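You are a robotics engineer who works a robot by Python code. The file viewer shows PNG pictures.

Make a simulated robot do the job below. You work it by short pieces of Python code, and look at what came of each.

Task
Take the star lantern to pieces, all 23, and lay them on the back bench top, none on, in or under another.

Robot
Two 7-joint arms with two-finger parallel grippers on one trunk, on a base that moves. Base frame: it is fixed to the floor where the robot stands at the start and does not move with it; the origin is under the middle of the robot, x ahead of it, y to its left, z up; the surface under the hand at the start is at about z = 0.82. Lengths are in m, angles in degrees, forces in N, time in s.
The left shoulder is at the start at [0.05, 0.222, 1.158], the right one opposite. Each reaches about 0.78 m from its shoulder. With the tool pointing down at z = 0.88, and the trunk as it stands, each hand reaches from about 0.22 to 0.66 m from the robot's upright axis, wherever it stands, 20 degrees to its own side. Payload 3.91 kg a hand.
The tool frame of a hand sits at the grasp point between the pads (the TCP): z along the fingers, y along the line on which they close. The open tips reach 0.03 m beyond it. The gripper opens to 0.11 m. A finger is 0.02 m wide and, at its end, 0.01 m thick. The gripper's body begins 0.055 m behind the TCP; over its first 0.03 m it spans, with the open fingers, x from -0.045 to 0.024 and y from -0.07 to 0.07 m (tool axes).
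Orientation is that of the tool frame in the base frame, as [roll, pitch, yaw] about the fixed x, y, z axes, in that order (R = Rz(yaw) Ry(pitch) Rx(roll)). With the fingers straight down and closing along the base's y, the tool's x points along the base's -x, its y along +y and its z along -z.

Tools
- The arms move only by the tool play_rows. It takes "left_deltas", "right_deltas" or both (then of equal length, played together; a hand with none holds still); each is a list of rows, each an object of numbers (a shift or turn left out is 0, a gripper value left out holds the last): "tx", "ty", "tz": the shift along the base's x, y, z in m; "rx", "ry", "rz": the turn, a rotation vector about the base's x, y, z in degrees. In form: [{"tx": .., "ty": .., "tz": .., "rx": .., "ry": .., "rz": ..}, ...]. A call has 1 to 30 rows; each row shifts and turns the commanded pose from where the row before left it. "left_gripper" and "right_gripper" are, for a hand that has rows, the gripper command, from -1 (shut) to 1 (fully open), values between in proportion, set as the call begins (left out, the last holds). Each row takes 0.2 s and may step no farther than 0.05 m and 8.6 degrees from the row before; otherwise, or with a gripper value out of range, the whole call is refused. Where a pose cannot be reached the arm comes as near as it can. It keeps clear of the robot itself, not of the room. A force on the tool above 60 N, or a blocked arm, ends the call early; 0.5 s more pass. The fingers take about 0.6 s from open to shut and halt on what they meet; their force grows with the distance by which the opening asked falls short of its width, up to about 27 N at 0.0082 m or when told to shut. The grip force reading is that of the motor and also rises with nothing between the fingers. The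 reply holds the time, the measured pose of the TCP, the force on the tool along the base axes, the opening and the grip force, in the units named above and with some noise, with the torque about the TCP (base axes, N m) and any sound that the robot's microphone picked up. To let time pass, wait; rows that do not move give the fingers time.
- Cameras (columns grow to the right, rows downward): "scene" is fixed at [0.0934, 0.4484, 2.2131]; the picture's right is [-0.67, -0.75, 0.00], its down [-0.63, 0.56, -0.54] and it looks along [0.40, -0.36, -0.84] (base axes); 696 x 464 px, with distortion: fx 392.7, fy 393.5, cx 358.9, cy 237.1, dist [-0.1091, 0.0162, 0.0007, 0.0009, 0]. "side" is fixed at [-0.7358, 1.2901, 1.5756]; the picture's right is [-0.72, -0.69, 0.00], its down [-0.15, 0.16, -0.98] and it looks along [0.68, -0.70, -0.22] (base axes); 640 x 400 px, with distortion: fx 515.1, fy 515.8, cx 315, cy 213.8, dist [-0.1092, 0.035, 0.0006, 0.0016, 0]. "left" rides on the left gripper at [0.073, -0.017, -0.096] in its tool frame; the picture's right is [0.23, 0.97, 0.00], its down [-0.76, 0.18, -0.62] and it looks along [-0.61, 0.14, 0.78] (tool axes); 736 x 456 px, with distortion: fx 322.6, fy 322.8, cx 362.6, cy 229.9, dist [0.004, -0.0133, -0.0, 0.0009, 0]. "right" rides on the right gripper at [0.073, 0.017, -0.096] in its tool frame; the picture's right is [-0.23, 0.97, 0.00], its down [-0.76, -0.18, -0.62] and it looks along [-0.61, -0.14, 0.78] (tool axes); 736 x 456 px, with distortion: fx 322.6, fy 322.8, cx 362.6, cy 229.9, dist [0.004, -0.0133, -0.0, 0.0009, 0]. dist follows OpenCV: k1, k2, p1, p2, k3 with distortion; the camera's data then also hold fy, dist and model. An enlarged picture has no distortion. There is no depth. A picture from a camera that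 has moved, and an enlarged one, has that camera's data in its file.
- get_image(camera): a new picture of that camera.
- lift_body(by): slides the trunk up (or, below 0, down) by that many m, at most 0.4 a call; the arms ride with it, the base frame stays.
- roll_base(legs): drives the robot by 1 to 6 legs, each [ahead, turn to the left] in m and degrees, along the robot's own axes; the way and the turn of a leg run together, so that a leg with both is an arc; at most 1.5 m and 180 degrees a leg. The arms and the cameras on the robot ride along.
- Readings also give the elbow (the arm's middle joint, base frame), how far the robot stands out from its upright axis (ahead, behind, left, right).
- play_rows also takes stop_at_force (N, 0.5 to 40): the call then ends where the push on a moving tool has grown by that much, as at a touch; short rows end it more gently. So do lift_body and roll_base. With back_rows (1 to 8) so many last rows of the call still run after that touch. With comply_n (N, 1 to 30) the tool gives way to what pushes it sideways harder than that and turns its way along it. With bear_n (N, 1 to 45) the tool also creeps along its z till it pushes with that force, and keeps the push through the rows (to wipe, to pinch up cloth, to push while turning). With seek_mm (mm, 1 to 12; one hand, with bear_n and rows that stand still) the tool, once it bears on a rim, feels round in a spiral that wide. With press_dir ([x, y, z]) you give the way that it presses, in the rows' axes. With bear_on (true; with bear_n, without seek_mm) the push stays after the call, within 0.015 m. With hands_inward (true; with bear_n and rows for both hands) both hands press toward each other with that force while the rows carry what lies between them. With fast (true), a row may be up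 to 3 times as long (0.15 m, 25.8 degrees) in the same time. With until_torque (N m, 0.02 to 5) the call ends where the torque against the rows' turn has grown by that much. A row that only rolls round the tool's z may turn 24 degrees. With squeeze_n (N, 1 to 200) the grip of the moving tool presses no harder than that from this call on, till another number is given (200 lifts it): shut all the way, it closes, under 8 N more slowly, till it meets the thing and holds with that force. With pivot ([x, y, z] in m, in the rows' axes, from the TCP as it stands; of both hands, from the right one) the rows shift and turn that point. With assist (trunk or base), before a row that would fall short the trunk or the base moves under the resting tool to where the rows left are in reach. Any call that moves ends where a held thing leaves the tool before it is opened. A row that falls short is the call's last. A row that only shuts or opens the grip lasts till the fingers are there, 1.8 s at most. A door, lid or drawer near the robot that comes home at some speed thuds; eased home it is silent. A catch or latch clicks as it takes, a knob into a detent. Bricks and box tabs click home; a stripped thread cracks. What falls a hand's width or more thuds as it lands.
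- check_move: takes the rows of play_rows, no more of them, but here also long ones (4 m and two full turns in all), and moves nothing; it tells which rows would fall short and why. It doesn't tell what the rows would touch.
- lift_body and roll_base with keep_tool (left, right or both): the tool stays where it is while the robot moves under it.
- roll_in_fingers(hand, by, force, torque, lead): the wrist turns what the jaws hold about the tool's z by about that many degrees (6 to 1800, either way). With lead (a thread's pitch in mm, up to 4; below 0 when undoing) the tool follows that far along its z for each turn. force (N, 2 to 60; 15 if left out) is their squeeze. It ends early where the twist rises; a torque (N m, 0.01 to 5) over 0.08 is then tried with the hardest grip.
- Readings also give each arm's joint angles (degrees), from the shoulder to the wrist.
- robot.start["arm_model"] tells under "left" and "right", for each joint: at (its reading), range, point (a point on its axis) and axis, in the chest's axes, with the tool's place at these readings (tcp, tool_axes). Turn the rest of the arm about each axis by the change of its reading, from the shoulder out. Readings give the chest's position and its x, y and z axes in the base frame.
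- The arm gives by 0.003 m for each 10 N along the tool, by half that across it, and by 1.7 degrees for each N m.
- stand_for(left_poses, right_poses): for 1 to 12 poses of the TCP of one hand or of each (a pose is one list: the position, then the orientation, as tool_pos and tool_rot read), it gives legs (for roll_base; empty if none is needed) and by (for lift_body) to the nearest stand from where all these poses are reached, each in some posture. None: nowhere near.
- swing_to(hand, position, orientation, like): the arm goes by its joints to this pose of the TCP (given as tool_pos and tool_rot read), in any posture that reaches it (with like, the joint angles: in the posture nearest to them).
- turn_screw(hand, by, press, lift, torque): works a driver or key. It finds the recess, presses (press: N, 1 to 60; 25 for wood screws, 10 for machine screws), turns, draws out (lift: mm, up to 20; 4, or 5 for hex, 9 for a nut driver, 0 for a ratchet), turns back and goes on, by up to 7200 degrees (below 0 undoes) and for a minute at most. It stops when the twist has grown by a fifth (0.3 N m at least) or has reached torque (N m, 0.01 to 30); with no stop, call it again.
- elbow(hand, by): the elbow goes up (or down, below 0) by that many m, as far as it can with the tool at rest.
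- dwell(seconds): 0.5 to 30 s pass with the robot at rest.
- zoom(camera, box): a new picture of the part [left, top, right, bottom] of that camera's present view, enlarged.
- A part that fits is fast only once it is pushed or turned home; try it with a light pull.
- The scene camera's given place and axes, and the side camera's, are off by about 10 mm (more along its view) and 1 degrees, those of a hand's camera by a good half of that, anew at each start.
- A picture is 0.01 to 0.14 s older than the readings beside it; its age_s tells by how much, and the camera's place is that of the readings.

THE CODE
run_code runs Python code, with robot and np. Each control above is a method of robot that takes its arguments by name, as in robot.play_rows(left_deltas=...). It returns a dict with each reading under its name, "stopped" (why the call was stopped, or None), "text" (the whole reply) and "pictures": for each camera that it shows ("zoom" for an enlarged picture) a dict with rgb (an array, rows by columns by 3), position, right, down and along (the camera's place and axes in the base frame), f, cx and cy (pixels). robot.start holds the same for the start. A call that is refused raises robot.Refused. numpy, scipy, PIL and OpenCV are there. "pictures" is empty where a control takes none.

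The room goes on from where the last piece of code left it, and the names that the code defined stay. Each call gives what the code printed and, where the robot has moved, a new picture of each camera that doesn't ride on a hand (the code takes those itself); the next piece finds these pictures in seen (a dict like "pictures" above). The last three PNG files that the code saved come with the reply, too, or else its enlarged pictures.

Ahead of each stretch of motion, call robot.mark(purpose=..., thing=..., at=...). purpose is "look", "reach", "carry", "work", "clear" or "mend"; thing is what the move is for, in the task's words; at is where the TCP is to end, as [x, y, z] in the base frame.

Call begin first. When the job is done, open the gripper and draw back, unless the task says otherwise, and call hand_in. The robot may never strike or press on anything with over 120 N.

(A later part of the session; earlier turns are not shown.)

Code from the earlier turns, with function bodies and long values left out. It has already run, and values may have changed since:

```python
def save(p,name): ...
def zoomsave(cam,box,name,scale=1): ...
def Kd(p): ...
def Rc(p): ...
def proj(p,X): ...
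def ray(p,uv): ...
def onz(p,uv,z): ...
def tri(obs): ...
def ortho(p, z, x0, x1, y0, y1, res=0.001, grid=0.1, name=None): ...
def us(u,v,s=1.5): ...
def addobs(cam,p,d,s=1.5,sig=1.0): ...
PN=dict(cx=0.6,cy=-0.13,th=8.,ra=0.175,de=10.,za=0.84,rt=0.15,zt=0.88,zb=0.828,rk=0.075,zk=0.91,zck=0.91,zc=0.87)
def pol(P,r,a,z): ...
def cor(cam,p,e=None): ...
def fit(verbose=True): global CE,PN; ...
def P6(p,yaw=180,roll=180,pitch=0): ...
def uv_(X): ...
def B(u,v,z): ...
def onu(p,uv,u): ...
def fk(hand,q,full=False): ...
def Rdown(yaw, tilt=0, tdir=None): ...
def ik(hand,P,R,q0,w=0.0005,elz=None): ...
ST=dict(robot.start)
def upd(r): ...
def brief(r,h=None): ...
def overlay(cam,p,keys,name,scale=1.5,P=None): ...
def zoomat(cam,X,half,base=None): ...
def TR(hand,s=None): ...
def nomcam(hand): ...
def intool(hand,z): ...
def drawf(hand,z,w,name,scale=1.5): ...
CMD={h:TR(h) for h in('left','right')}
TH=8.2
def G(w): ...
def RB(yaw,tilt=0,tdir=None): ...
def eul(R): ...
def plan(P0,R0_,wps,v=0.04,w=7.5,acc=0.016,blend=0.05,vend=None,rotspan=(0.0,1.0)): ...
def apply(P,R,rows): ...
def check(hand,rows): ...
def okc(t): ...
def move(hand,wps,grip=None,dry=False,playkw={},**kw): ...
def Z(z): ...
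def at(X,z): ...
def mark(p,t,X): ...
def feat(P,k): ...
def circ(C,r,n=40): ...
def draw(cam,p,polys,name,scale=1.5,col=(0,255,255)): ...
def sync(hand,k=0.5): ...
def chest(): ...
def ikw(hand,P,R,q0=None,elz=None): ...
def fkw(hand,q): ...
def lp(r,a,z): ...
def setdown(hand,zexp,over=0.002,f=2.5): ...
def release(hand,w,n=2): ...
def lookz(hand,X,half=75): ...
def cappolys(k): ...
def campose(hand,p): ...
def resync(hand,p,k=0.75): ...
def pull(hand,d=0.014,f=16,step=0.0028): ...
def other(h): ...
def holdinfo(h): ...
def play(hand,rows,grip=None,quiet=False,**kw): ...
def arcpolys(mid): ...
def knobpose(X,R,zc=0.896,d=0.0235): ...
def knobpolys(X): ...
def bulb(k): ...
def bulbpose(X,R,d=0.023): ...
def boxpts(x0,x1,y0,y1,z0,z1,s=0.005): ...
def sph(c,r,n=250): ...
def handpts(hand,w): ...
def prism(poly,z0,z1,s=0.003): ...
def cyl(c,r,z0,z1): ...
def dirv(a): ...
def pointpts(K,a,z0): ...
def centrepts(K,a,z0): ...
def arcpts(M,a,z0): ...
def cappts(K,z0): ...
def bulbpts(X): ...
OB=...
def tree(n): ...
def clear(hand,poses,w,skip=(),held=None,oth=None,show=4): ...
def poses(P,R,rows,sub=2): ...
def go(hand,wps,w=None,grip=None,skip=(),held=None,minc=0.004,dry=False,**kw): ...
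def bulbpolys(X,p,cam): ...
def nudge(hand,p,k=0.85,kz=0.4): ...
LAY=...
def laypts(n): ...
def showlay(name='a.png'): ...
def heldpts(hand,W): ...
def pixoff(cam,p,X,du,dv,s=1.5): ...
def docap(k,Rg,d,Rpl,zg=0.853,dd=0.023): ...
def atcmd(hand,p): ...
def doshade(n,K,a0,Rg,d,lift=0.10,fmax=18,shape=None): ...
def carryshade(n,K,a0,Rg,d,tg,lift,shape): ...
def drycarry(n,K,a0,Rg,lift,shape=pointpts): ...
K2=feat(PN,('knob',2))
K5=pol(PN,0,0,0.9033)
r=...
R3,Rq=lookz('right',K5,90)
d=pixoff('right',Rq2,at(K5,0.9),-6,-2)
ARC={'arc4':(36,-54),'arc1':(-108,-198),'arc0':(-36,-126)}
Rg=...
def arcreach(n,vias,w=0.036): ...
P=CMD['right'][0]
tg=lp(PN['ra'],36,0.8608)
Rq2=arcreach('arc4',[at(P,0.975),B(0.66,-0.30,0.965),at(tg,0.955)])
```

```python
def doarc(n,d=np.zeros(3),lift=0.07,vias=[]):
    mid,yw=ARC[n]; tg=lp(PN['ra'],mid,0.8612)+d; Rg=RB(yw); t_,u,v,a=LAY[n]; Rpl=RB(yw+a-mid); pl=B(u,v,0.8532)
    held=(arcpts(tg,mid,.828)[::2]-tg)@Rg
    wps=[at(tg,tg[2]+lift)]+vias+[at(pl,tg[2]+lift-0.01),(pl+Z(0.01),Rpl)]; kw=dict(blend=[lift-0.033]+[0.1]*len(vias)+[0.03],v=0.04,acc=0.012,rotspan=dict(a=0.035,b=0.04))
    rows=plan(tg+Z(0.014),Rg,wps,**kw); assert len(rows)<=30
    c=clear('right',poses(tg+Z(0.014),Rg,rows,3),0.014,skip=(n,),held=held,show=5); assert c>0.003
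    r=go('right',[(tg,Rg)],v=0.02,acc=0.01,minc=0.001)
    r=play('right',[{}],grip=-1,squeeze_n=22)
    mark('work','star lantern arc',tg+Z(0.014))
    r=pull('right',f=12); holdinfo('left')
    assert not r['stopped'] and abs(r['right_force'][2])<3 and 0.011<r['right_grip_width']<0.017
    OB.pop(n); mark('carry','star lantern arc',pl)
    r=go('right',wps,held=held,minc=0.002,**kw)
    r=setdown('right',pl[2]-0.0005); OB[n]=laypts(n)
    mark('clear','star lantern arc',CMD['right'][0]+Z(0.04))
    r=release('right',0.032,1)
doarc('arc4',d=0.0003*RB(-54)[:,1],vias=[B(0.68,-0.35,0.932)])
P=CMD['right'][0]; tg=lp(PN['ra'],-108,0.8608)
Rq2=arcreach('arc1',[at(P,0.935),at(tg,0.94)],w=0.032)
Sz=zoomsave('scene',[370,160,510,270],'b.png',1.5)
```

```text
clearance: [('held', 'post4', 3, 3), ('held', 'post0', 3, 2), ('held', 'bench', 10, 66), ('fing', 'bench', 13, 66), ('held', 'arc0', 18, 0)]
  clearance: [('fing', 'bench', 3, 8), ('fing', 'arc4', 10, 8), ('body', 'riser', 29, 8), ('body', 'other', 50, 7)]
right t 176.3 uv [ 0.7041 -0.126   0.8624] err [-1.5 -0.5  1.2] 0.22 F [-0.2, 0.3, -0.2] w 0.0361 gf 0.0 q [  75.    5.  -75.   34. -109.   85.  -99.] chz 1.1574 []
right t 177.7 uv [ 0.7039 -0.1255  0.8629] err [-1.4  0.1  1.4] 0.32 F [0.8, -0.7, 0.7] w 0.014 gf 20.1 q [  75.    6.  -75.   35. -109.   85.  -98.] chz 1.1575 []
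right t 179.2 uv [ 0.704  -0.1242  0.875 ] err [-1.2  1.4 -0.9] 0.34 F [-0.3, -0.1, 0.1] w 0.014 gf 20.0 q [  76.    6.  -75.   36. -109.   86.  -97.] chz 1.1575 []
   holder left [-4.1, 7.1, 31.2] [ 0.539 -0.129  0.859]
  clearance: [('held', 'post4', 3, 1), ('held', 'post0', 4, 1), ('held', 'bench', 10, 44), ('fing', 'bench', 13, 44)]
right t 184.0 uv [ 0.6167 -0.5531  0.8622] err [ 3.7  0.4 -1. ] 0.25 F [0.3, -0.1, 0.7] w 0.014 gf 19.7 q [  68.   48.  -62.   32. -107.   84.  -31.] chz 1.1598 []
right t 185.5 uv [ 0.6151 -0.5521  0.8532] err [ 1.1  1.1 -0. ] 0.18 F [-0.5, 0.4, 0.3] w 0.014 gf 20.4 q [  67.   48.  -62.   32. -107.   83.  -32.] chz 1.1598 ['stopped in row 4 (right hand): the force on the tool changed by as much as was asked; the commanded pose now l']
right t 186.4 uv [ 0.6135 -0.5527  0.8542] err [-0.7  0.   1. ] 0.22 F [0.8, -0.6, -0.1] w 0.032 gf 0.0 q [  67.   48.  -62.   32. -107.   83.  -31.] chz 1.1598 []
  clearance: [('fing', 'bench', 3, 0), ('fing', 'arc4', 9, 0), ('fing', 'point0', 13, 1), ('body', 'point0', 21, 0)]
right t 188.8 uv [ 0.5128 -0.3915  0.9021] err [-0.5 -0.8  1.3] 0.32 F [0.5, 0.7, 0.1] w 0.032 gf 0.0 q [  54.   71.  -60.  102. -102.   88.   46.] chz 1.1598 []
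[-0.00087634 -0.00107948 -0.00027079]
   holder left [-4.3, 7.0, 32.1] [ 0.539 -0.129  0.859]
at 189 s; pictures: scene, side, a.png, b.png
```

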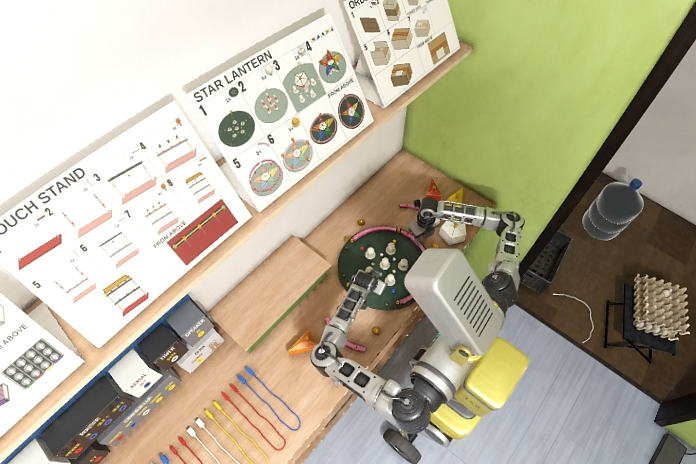

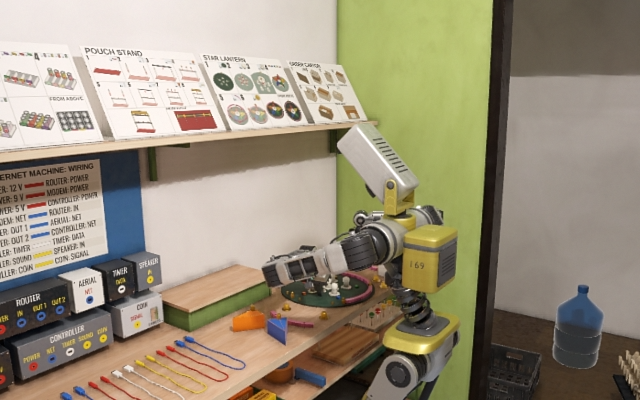

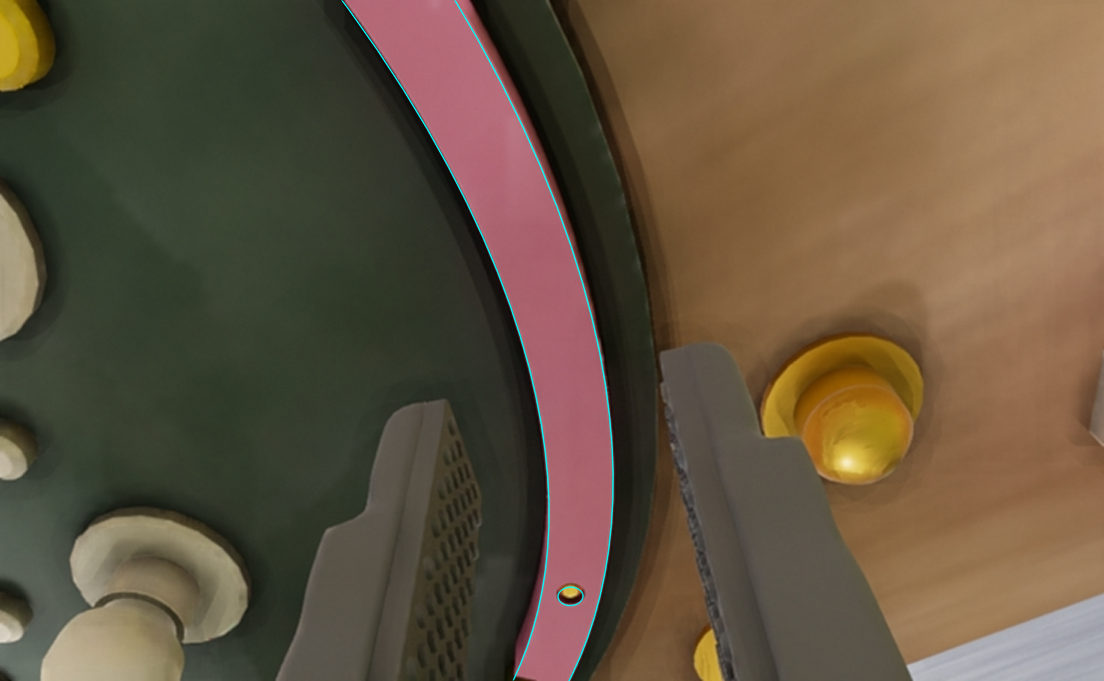

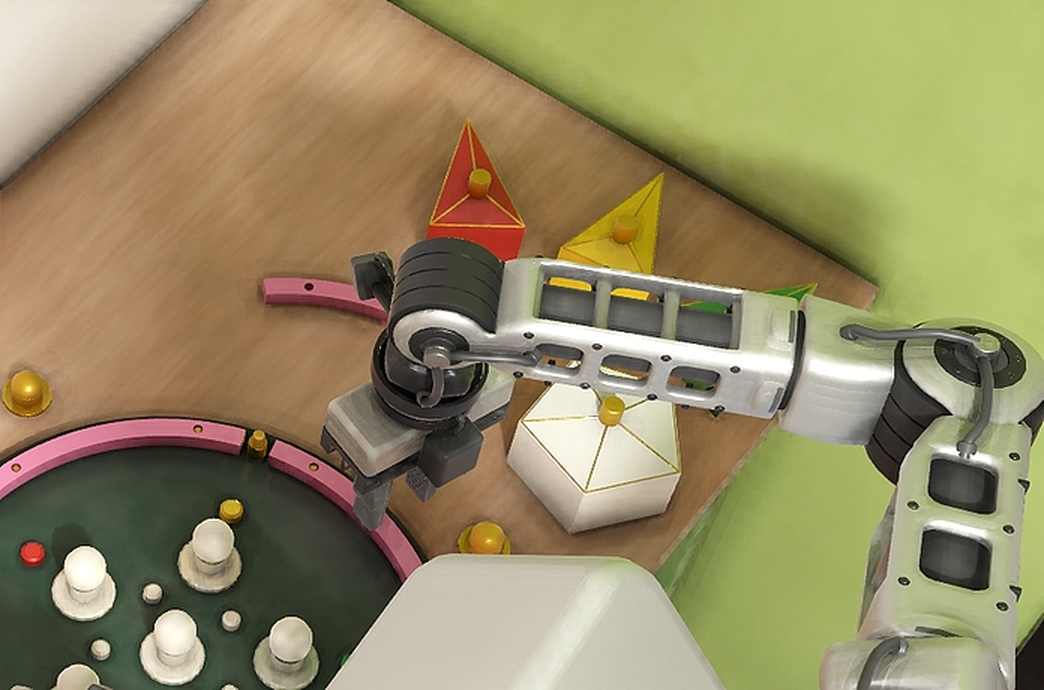

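```python
doarc('arc1',lift=0.06)
P=CMD['right'][0]; tg=lp(PN['ra'],-36,0.8608)
Rq2=arcreach('arc0',[at(P,0.93),at(tg,0.935)],w=0.032)
```

```text
clearance: [('held', 'post1', 3, 3), ('held', 'post2', 3, 2), ('held', 'bench', 10, 30), ('fing', 'bench', 13, 30), ('held', 'arc2', 17, 0)]
  clearance: [('fing', 'bench', 3, 8), ('fing', 'arc1', 9, 7), ('fing', 'cap1', 27, 8)]
right t 190.3 uv [ 0.5134 -0.3896  0.8619] err [-0.2  1.2  0.7] 0.32 F [-0.3, -0.4, 0.3] w 0.032 gf 0.0 q [  50.   69.  -61.   99. -104.   83.   45.] chz 1.1598 []
right t 191.7 uv [ 0.5138 -0.3899  0.8616] err [0.4 0.7 0.2] 0.24 F [1.2, -0.6, 1.9] w 0.0139 gf 21.6 q [  50.   69.  -61.  100. -104.   83.   45.] chz 1.1598 []
right t 193.2 uv [ 0.5148 -0.391   0.8776] err [ 1.5 -0.3  2.2] 0.29 F [-0.5, -0.5, -0.8] w 0.0139 gf 20.8 q [  52.   70.  -60.  100. -104.   85.   45.] chz 1.1598 []
   holder left [-4.0, 7.8, 31.5] [ 0.539 -0.129  0.859]
  clearance: [('held', 'post1', 3, 1), ('held', 'post2', 3, 1), ('held', 'bench', 10, 20), ('fing', 'bench', 13, 20)]
right t 195.6 uv [ 0.6186 -0.5076  0.8637] err [-1.1 -1.8  0.5] 0.3 F [-0.7, -0.1, 0.0] w 0.0139 gf 22.0 q [  65.   50.  -61.   47. -108.   86.  -19.] chz 1.1598 []
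right t 197.1 uv [ 0.6201 -0.5065  0.8541] err [ 0.5 -0.1  0. ] 0.23 F [0.6, -0.8, 0.5] w 0.0139 gf 21.6 q [  64.   50.  -61.   46. -108.   84.  -20.] chz 1.1598 ['stopped in row 5 (right hand): the force on the tool changed by as much as was asked; the commanded pose now l']
right t 198.1 uv [ 0.619  -0.5065  0.8522] err [-0.8 -0.1 -1.9] 0.29 F [-0.1, -0.5, 0.3] w 0.032 gf 0.0 q [  63.   50.  -61.   47. -108.   84.  -19.] chz 1.1598 []
  clearance: [('fing', 'bench', 4, 0), ('fing', 'arc1', 8, 0), ('fing', 'arc4', 9, 0), ('fing', 'arc0', 32, 20)]
right t 200.6 uv [ 0.705  -0.33    0.9011] err [-0.3 -2.   0.3] 0.35 F [1.3, -0.7, -0.9] w 0.032 gf 0.1 q [  75.   28.  -67.   40. -110.   90.  -45.] chz 1.1598 []
[-0.00109907 -0.00114303 -0.00102624]
   holder left [-4.1, 6.3, 31.5] [ 0.539 -0.129  0.859]
at 201 s; pictures: scene, side, a.png
```

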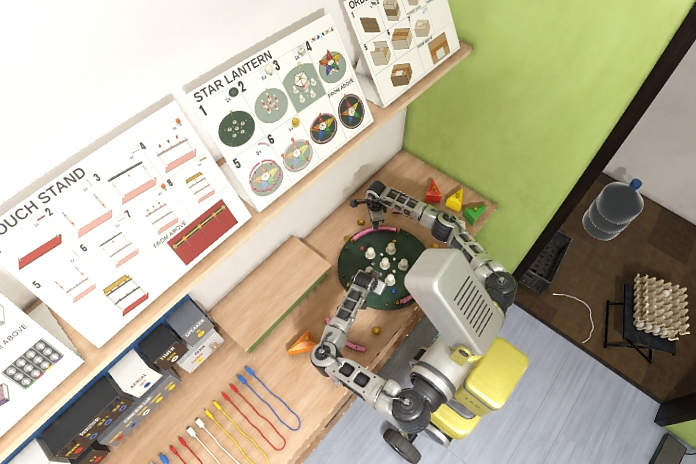

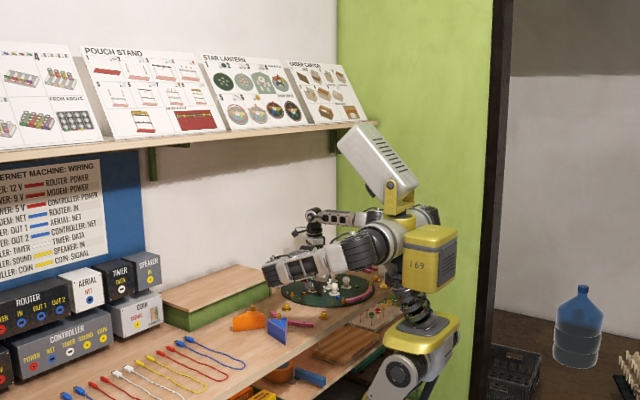

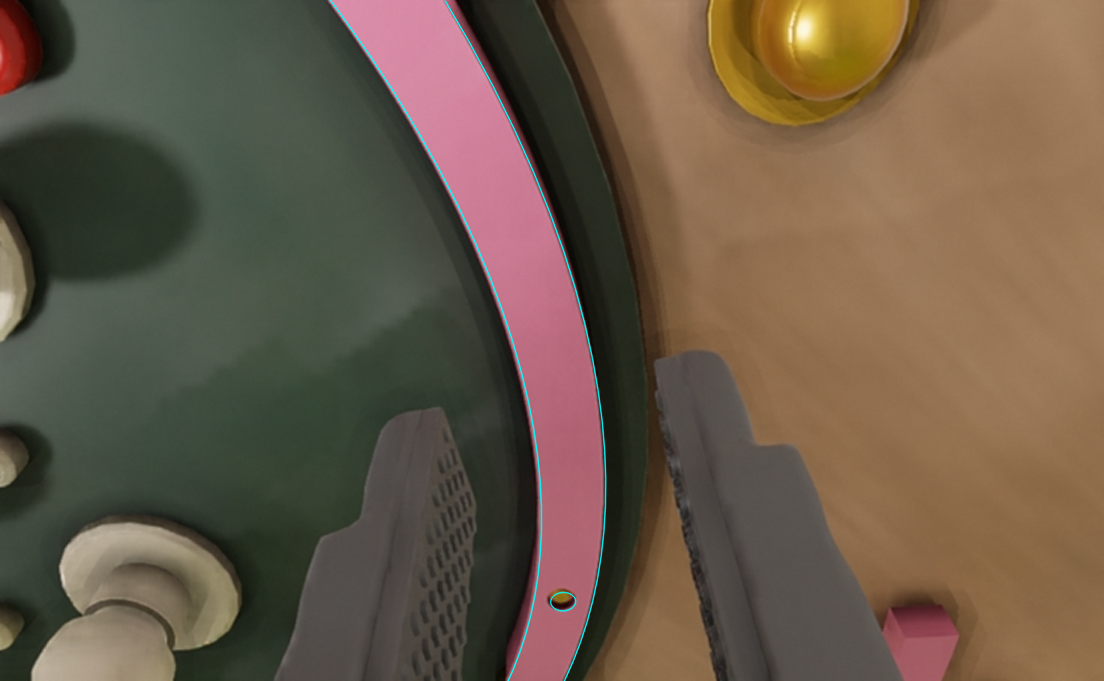

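```python
doarc('arc0',d=-0.0003*RB(-126)[:,1],lift=0.058)
def bulbreach(hand,k,Rg,vias,blend=None,**kw):
    tg=bulb(k)+Z(0.022); mark('reach','star lantern bulb',tg)
    r=go(hand,vias+[(tg+Z(0.042),Rg)],grip=G(0.042),w=0.042,blend=blend or [0.045]*(len(vias)-1)+[0.035],rotspan=dict(a=0.025,b=0.005),minc=0.002,v=0.045,**kw)
    R3,Rq=lookz(hand,bulb(k),90); Rq2=atcmd(hand,Rq); draw(hand,Rq2,bulbpolys(bulb(k),Rq2,hand),'a.png'); print(campose(hand,R3)[0]-CMD[hand][0])
    return Rq2
P=CMD['right'][0]
Rq2=bulbreach('right',1,RB(-190),[at(P,0.945),at(bulb(1),0.955)])
clear('right',[(bulb(1)+Z(0.022),RB(y)) for y in range(0,360,10)],0.036,skip=('bulb1','socket1'),show=6)
print(r['text'][-300:])
```

```text
clearance: [('held', 'post0', 3, 2), ('held', 'post1', 3, 2), ('held', 'bench', 10, 36), ('fing', 'bench', 13, 36), ('fing', 'arc1', 18, 36)]
Traceback (most recent call last):
  File "code58", line 2, in <module>
    doarc('arc0',d=-0.0003*RB(-126)[:,1],lift=0.058)
    ~~~~~^^^^^^^^^^^^^^^^^^^^^^^^^^^^^^^^^^^^^^^^^^^
  File "code56", line 7, in doarc
    c=clear('right',poses(tg+Z(0.014),Rg,rows,3),0.014,skip=(n,),held=held,show=5); assert c>0.003
                                                                                           ^^^^^^^
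AssertionError
at 201 s; pictures: none, as the robot has not moved
```

```python
doarc('arc0',lift=0.06)
def bulbreach(hand,k,Rg,vias,blend=None,**kw):
    tg=bulb(k)+Z(0.022); mark('reach','star lantern bulb',tg)
    r=go(hand,vias+[(tg+Z(0.042),Rg)],grip=G(0.042),w=0.042,blend=blend or [0.045]*(len(vias)-1)+[0.035],rotspan=dict(a=0.025,b=0.005),minc=0.002,v=0.045,**kw)
    R3,Rq=lookz(hand,bulb(k),90); Rq2=atcmd(hand,Rq); draw(hand,Rq2,bulbpolys(bulb(k),Rq2,hand),'a.png'); print(campose(hand,R3)[0]-CMD[hand][0])
    return Rq2
P=CMD['right'][0]
Rq2=bulbreach('right',1,RB(-190),[at(P,0.945),at(bulb(1),0.955)])
clear('right',[(bulb(1)+Z(0.022),RB(y)) for y in range(0,360,10)],0.036,skip=('bulb1','socket1'),show=6)
```

```text
clearance: [('held', 'post1', 3, 2), ('held', 'post0', 3, 2), ('held', 'bench', 10, 36), ('fing', 'bench', 13, 36), ('fing', 'arc1', 18, 36)]
  clearance: [('fing', 'bench', 3, 8), ('fing', 'arc0', 9, 7), ('fing', 'cap0', 27, 8)]
right t 201.8 uv [ 0.7048 -0.3265  0.8624] err [-1.   1.5  1.2] 0.3 F [0.9, -0.1, 0.7] w 0.032 gf 0.0 q [  72.   25.  -68.   35. -111.   85.  -47.] chz 1.1598 []
right t 203.1 uv [ 0.7043 -0.3267  0.8619] err [-1.3  0.8  0.4] 0.38 F [1.2, 1.2, -0.2] w 0.0137 gf 21.8 q [  72.   26.  -68.   36. -111.   85.  -47.] chz 1.1598 []
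right t 204.5 uv [ 0.7064 -0.3272  0.8759] err [1.1 0.4 0.3] 0.29 F [0.0, 0.6, -0.3] w 0.0137 gf 21.1 q [  73.   26.  -68.   37. -111.   86.  -46.] chz 1.1598 []
   holder left [-4.7, 6.4, 32.4] [ 0.539 -0.129  0.859]
  clearance: [('held', 'post0', 3, 2), ('held', 'post1', 3, 1), ('held', 'bench', 10, 24), ('fing', 'bench', 13, 24)]
right t 207.2 uv [ 0.6274 -0.4597  0.862 ] err [ 1.4 -0.5 -1.2] 0.22 F [-0.5, 0.6, 0.5] w 0.0137 gf 20.9 q [  64.   50.  -63.   55. -107.   86.  -11.] chz 1.1598 []
right t 208.7 uv [ 0.6277 -0.4571  0.8533] err [ 1.1  2.2 -0.1] 0.17 F [-0.6, -0.7, 0.0] w 0.0137 gf 21.5 q [  63.   49.  -63.   54. -107.   85.  -11.] chz 1.1598 ['stopped in row 4 (right hand): the force on the tool changed by as much as was asked; the commanded pose now l']
right t 209.3 uv [ 0.6276 -0.4574  0.8531] err [ 0.7  1.4 -0.3] 0.21 F [0.2, -0.5, 0.2] w 0.0318 gf 0.2 q [  63.   49.  -63.   55. -107.   85.  -10.] chz 1.1598 []
  clearance: [('fing', 'bench', 3, 0), ('fing', 'arc1', 5, 0), ('fing', 'arc0', 14, 0), ('fing', 'post1', 23, 1)]
right t 211.7 uv [ 0.5886 -0.2976  0.9231] err [-0.8 -0.2 -0.9] 0.41 F [0.7, 1.0, 0.4] w 0.042 gf 0.1 q [  64.   49.  -61.   90. -106.   98.   44.] chz 1.1598 []
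[-0.00076574 -0.00138041 -0.00190424]
  clearance: [('fing', 'bench', 24, 0), ('fing', 'bulb5', 25, 0), ('fing', 'socket5', 34, 4), ('fing', 'bulb2', 37, 9), ('fing', 'bulb0', 37, 16), ('fing', 'socket0', 47, 12)]
at 212 s; pictures: scene, side, a.png
```

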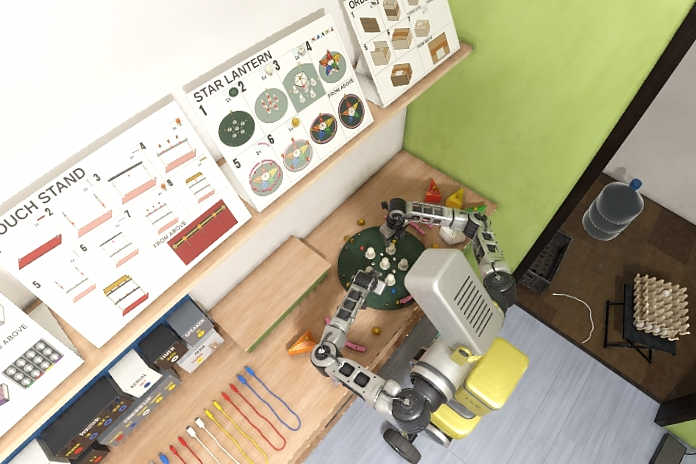

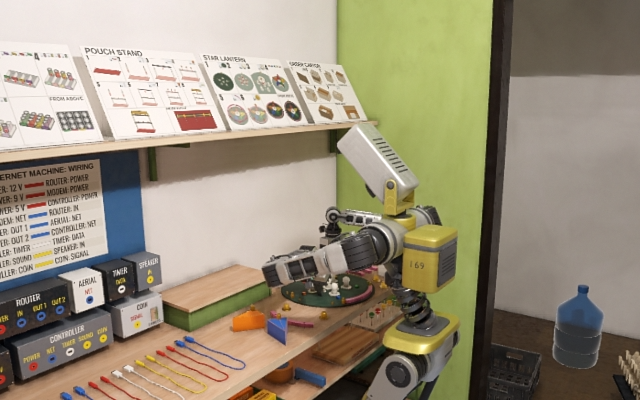

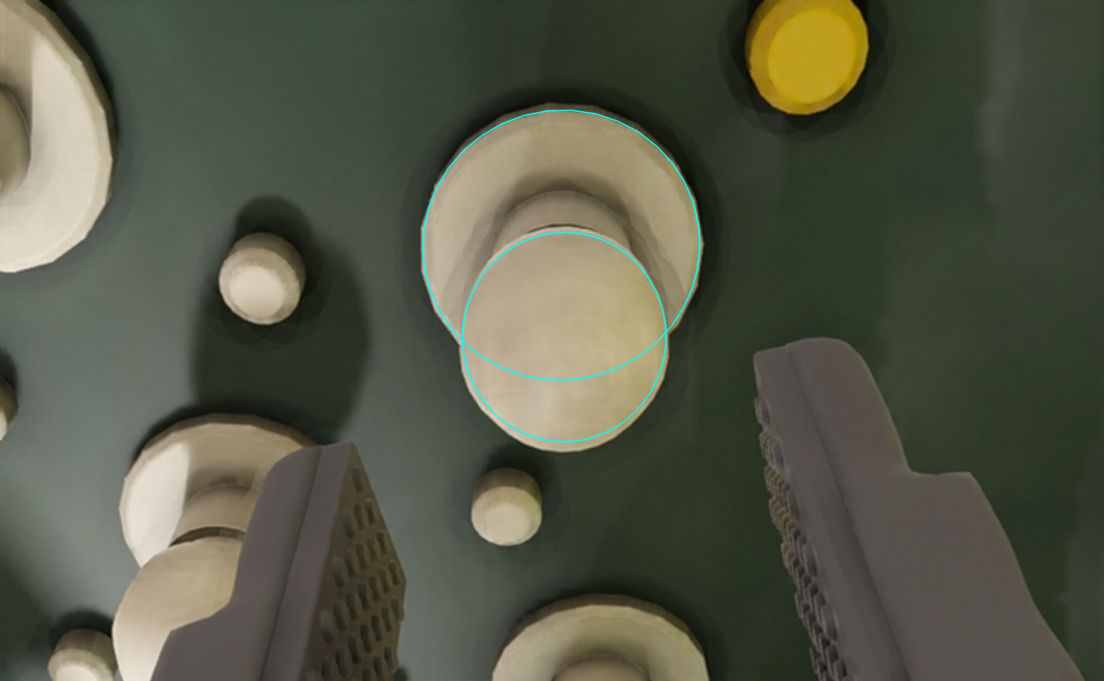

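```python
tg=bulb(1)+Z(0.022); Rg=RB(-190)
r=go('right',[(tg,Rg)],v=0.02,acc=0.01,minc=0.002)
mark('work','star lantern bulb',tg+Z(0.005))
r=upd(robot.roll_in_fingers(hand='right',by=-540,force=15,lead=-1.8)); print(r['text'])
Rq=zoomsave('right',[260,90,480,260],'a.png',1.5)
Dz=zoomsave('side',[305,262,365,302],'b.png',2)
```

```text
clearance: [('fing', 'bulb1', 7, 10), ('fing', 'socket1', 13, 10), ('fing', 'bench', 24, 10), ('fing', 'bulb5', 24, 10)]
right t 213.1 uv [ 0.5885 -0.2973  0.8811] err [-0.9  0.1 -0.9] 0.3 F [-0.1, -0.3, -0.5] w 0.042 gf 0.0 q [  60.   48.  -63.   88. -109.   93.   44.] chz 1.1598 []
clock: 253.2
left_tool_pos: [0.5513, -0.0519, 0.8592]
left_tool_rot: [179.8, 28.8, 107.9]
left_force: [-4.1, 6.0, 31.9]
left_mean force: [-3.37, 5.36, 31.53]
left_still pressing with: 32
left_moment: [-0.03, 0.01, 0.0]
left_grip_width: 0.0
left_gripper_force: 21.3
left_joint angles: [68.1, 8.4, -87.7, 83.6, 70.8, -57.9, -4.9]
left_elbow: [0.4009, 0.2936, 1.0486]
right_tool_pos: [0.6261, -0.2117, 0.886]
right_tool_rot: [-179.6, 0.3, 177.8]
right_force: [0.2, 0.2, -0.6]
right_mean force: [-0.32, 0.22, 0.24]
right_moment: [-0.02, 0.01, 0.02]
right_grip_width: 0.0391
right_gripper_force: 0.1
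right_joint angles: [67.9, 50.0, -73.7, 87.9, -104.3, 88.7, -134.2]
right_elbow: [0.4081, -0.3938, 1.0868]
trunk travel left (down, up): [-0.401, 0.082]
robot x, y, heading: [0.1064, 0.0054, 7.7]
stands out: [0.533, 0.293, 0.302, 0.505]
chest position: [0.1058, 0.0085, 1.1598]
chest axes: [[0.9914, 0.1311, 0.0026], [-0.1311, 0.9914, -0.0012], [-0.0027, 0.0008, 1.0]]
stops so far: 1
fingers rolled: -540.0
strokes: 5
at 253 s; pictures: scene, side, a.png, b.png
```

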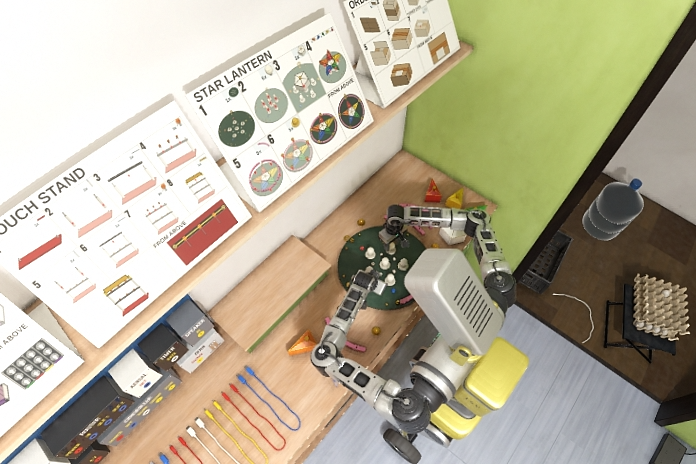

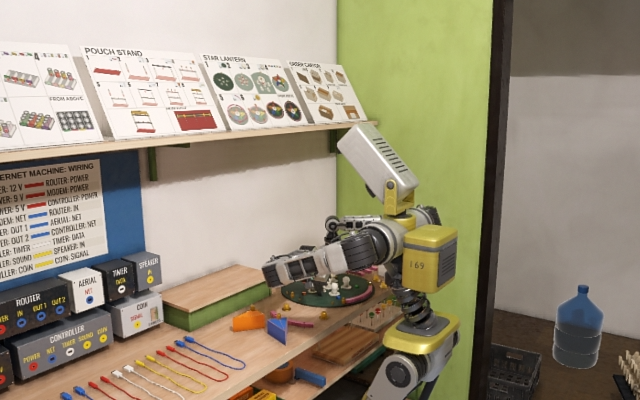

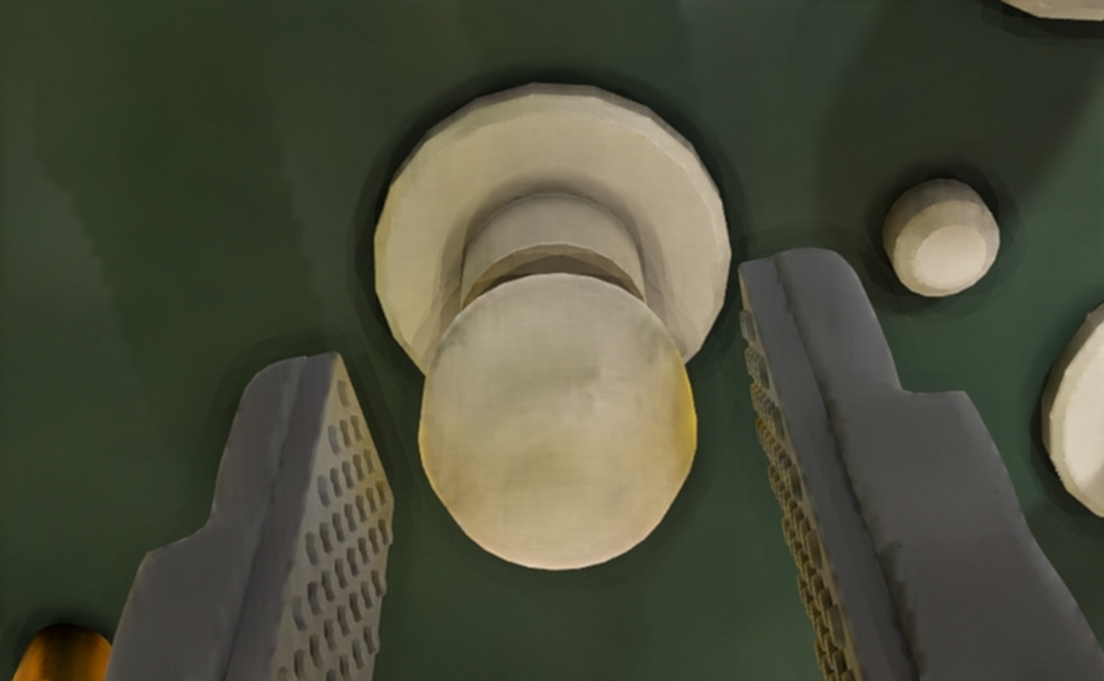

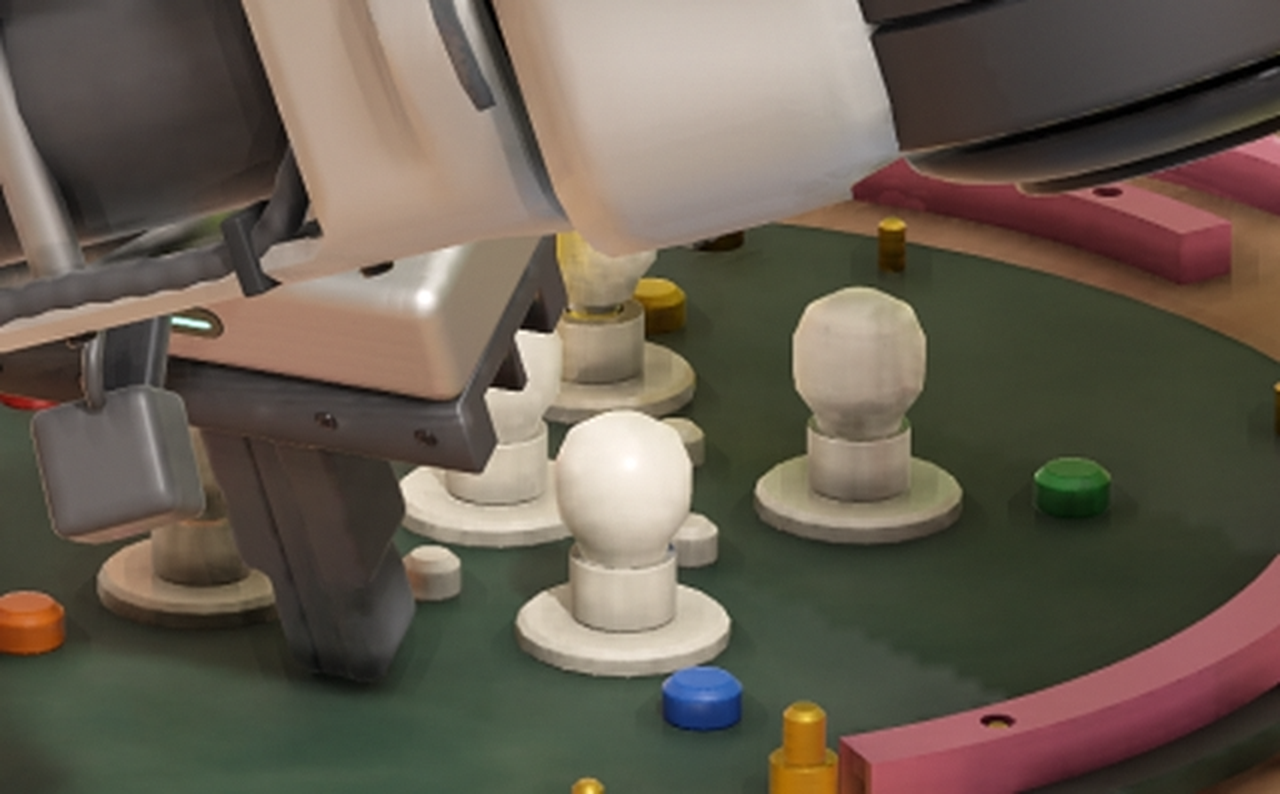

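```python
print(onz(cor('right',Rq),us(553,262),0.831)[0]-bulb(1))
cq=cor('right',Rq); sh=onz(cq,us(553,262),0.831)[0]-at(bulb(1),0.831)
def sil(X,p,cam,r=0.0136): 
    c=cor(cam,p); v=X-c['position']; v/=np.linalg.norm(v); a=np.cross(v,[0,0,1]); a/=np.linalg.norm(a); b=np.cross(v,a); t=np.linspace(0,2*np.pi,40)[:,None]
    return X+r*(a*np.cos(t)+b*np.sin(t))
X=bulb(1)+sh
draw('right',Rq,[circ(at(X,0.831),0.021),circ(at(X,0.845),0.0104),sil(X+Z(0.0015),Rq,'right'),sil(X+Z(0.0055),Rq,'right')],'a.png')
Sz=robot.zoom(camera='scene',box=[376,232,412,276])['pictures']['zoom']
draw('scene',Sz,[sil(bulb(k)+Z(0.0015),Sz,'scene') for k in range(6)]+[circ(at(bulb(k),0.831),0.021) for k in range(6)],'b.png')
Dz=zoomsave('side',[322,270,350,290],'c.png',2)
```

```text
[-0.00148065 -0.00012651 -0.029     ]
at 253 s; pictures: a.png, b.png, c.png
```

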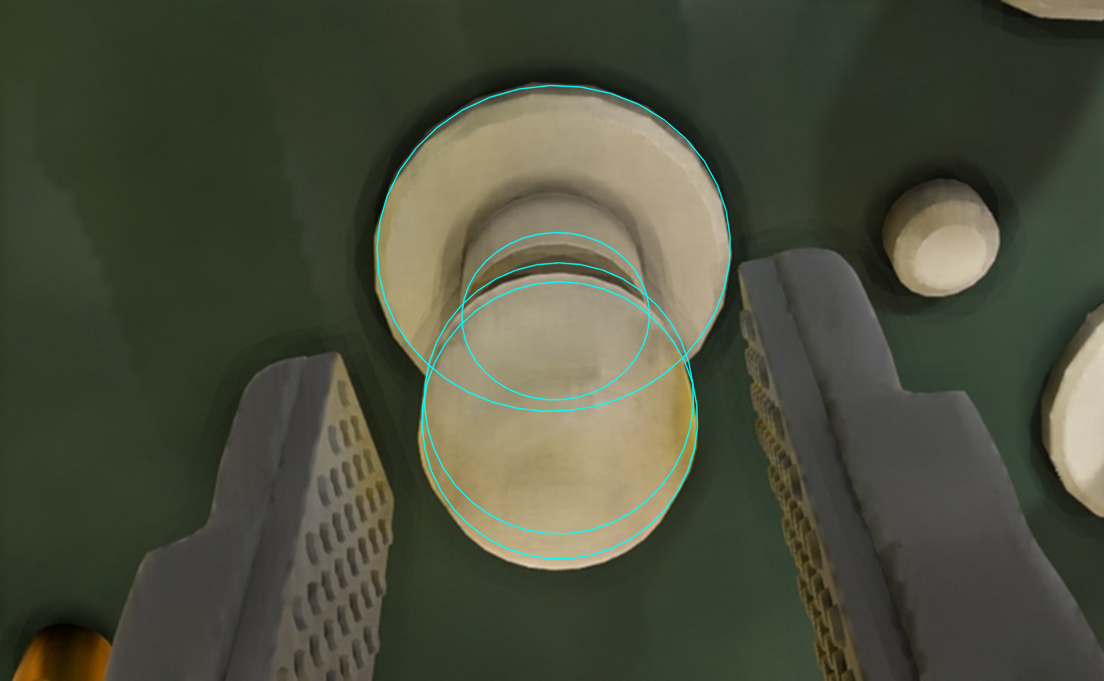

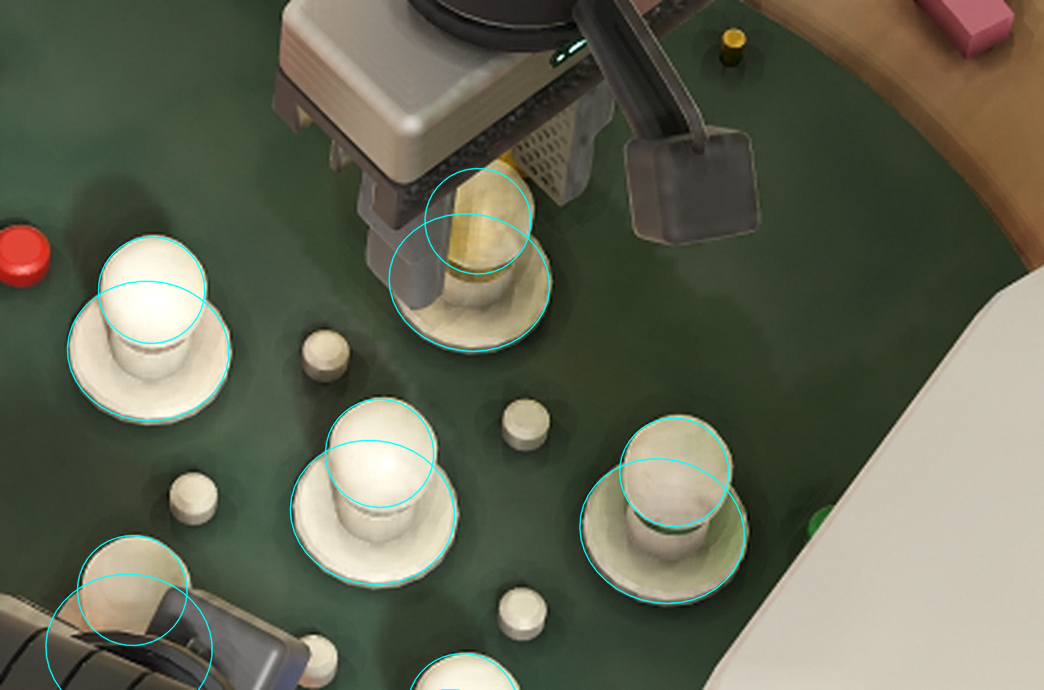

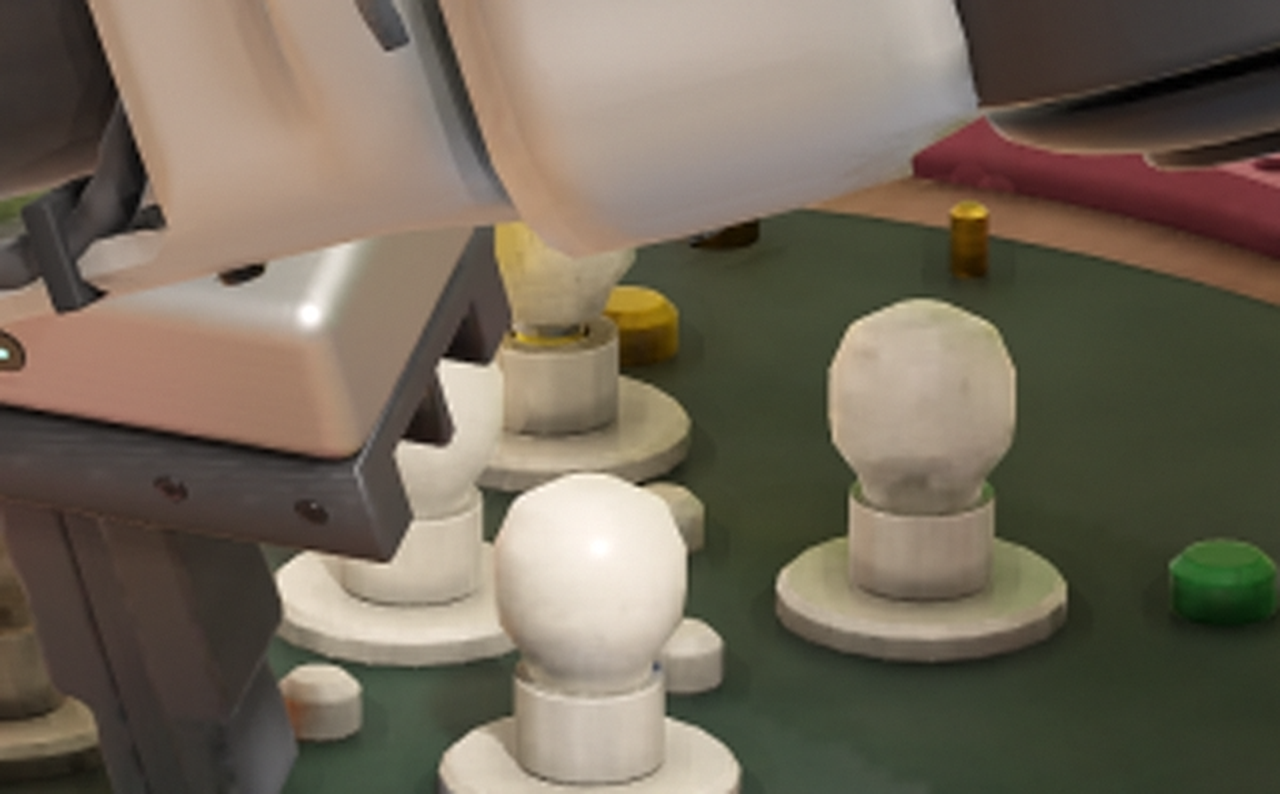

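```python
def yawof(R): return np.degrees(np.arctan2(-R[1,0],-R[0,0]))-TH
def spinrows(deg,dz=0.0,vmax=23.5):
    # eased roll about the vertical
    a=abs(deg); n=int(np.ceil(a/vmax))+1
    while True:
        wgt=np.ones(n); wgt[0]=wgt[-1]=0.45
        if a/wgt.sum()<=vmax: break
        n+=1
    wgt/=wgt.sum()
    return [dict(rz=float(deg*x),**({'tz':float(dz*x)} if dz else {})) for x in wgt]
P,R=TR('right'); CMD['right']=(np.r_[(0.5*(P+bulb(1)))[:2],P[2]],RB(yawof(R))); print(P,bulb(1),yawof(R))
j7=ST['right_joint angles'][6]; back=-(155-j7)
rows=spinrows(back); print(len(rows),check('right',rows))
mark('work','star lantern bulb',CMD['right'][0]+Z(0.003))
r=play('right',rows)
r=play('right',[{}],grip=-1,squeeze_n=16)
try:
    r=play('right',spinrows(315,0.0023))
except robot.Refused as e: print('refused',e)
print(r['right_moment'],r['right_force'])
```

```text
[ 0.6261 -0.2117  0.886 ] [ 0.62575761 -0.2104489   0.86      ] -10.399999999999997
14 every row is in reach
right t 256.5 uv [ 0.59   -0.298   0.8846] err [ 0.6  0.3 -1.4] 0.49 F [-0.2, -0.1, 0.9] w 0.0391 gf 0.1 q [  52.   44.  -49.   88. -117.  100.  151.] chz 1.1598 []
right t 257.4 uv [ 0.5897 -0.299   0.8844] err [ 0.2 -0.8 -1.3] 0.64 F [-1.0, 0.0, 0.8] w 0.0254 gf 10.6 q [  52.   45.  -49.   88. -117.  100.  151.] chz 1.1598 []
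right t 260.8 uv [ 0.5897 -0.2995  0.887 ] err [ 0.3 -1.1 -0.6] 0.29 F [-2.5, -0.1, -5.0] w 0.0251 gf 16.0 q [  69.   50.  -75.   88. -104.   88. -160.] chz 1.1599 []
[-0.01, 0.04, -0.05] [-2.5, -0.1, -5.0]
at 261 s; pictures: scene, side
```

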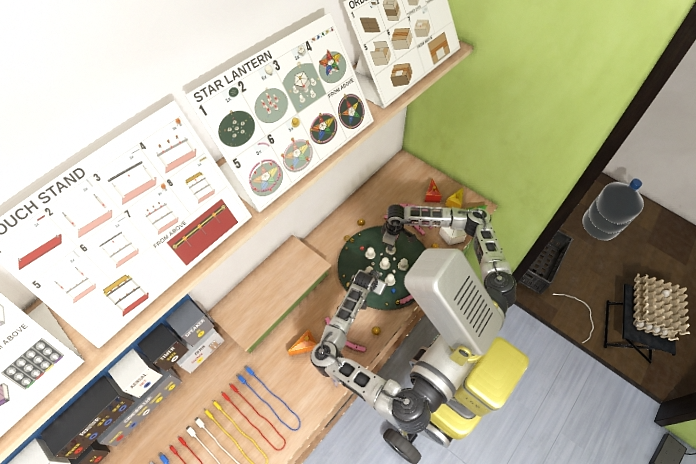

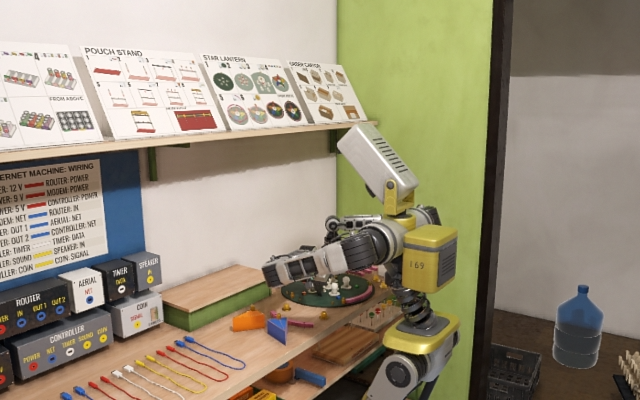

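```python
Rq=robot.zoom(camera='right',box=[260,90,480,260])['pictures']['zoom']
X=bulb(1)
draw('right',atcmd('right',Rq),[circ(at(X,0.831),0.021),sil(X+Z(0.0055),Rq,'right')],'a.png')
Dz=zoomsave('side',[322,270,350,290],'c.png',2)
```

```text
at 261 s; pictures: a.png, c.png
```

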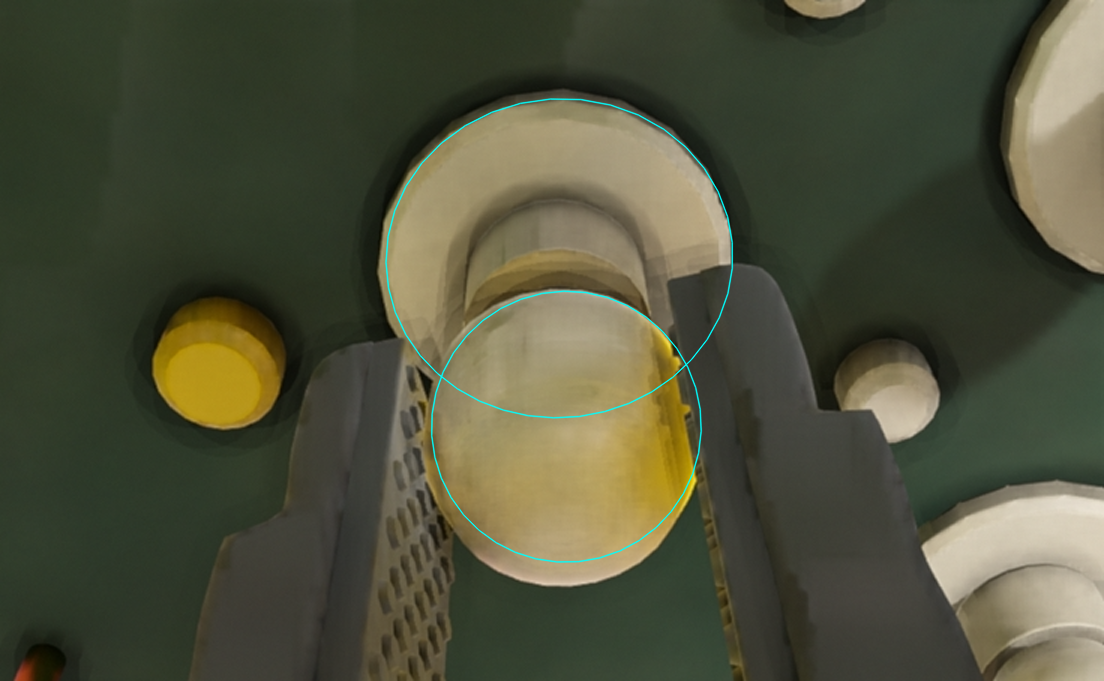

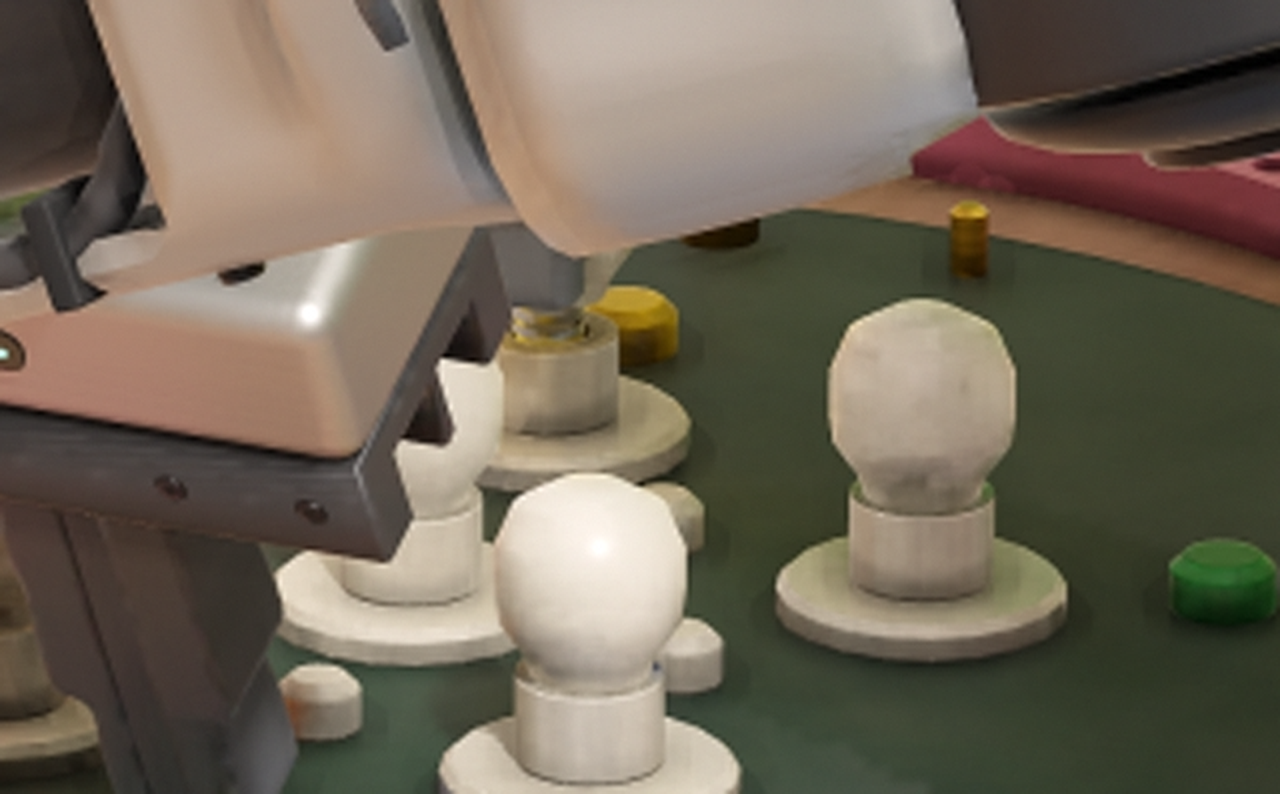

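```python
def center(hand,k): 
    P,R=CMD[hand]
r=play('right',[{}],grip=G(0.035))
r=play('right',spinrows(-315,-0.0008))
r=play('right',[{}],grip=-1,squeeze_n=16)
tot=855
for i in range(3):
    r=play('right',spinrows(105,0.00065+(0.001 if i==0 else 0))); tot+=105
    print(tot,r['right_moment'],r['right_force'])
    if r['right_force'][2]>-1.2: break
Dz=zoomsave('side',[322,270,350,290],'c.png',2)
```

```text
right t 262.2 uv [ 0.5892 -0.298   0.888 ] err [-0.4  0.3  0.4] 0.53 F [0.0, 0.0, 0.4] w 0.0351 gf 0.1 q [  69.   50.  -75.   88. -104.   88. -160.] chz 1.1599 []
right t 266.1 uv [ 0.5909 -0.2969  0.8889] err [1.2 1.5 2. ] 0.34 F [-0.7, 1.0, -0.4] w 0.0351 gf 0.1 q [  52.   44.  -49.   89. -117.  100.  151.] chz 1.1598 []
right t 266.9 uv [ 0.5888 -0.2972  0.8894] err [-1.1  0.5  2. ] 0.38 F [0.7, 2.6, -0.3] w 0.0253 gf 14.1 q [  52.   44.  -49.   88. -117.  100.  151.] chz 1.1598 []
right t 268.7 uv [ 0.5871 -0.298   0.8904] err [-2.7 -0.5  1.3] 0.18 F [-5.6, -0.1, 1.6] w 0.0253 gf 14.1 q [  59.   48.  -60.   88. -110.   95.   48.] chz 1.1598 []
960 [0.15, 0.09, 0.02] [-5.6, -0.1, 1.6]
at 269 s; pictures: scene, side, c.png
```

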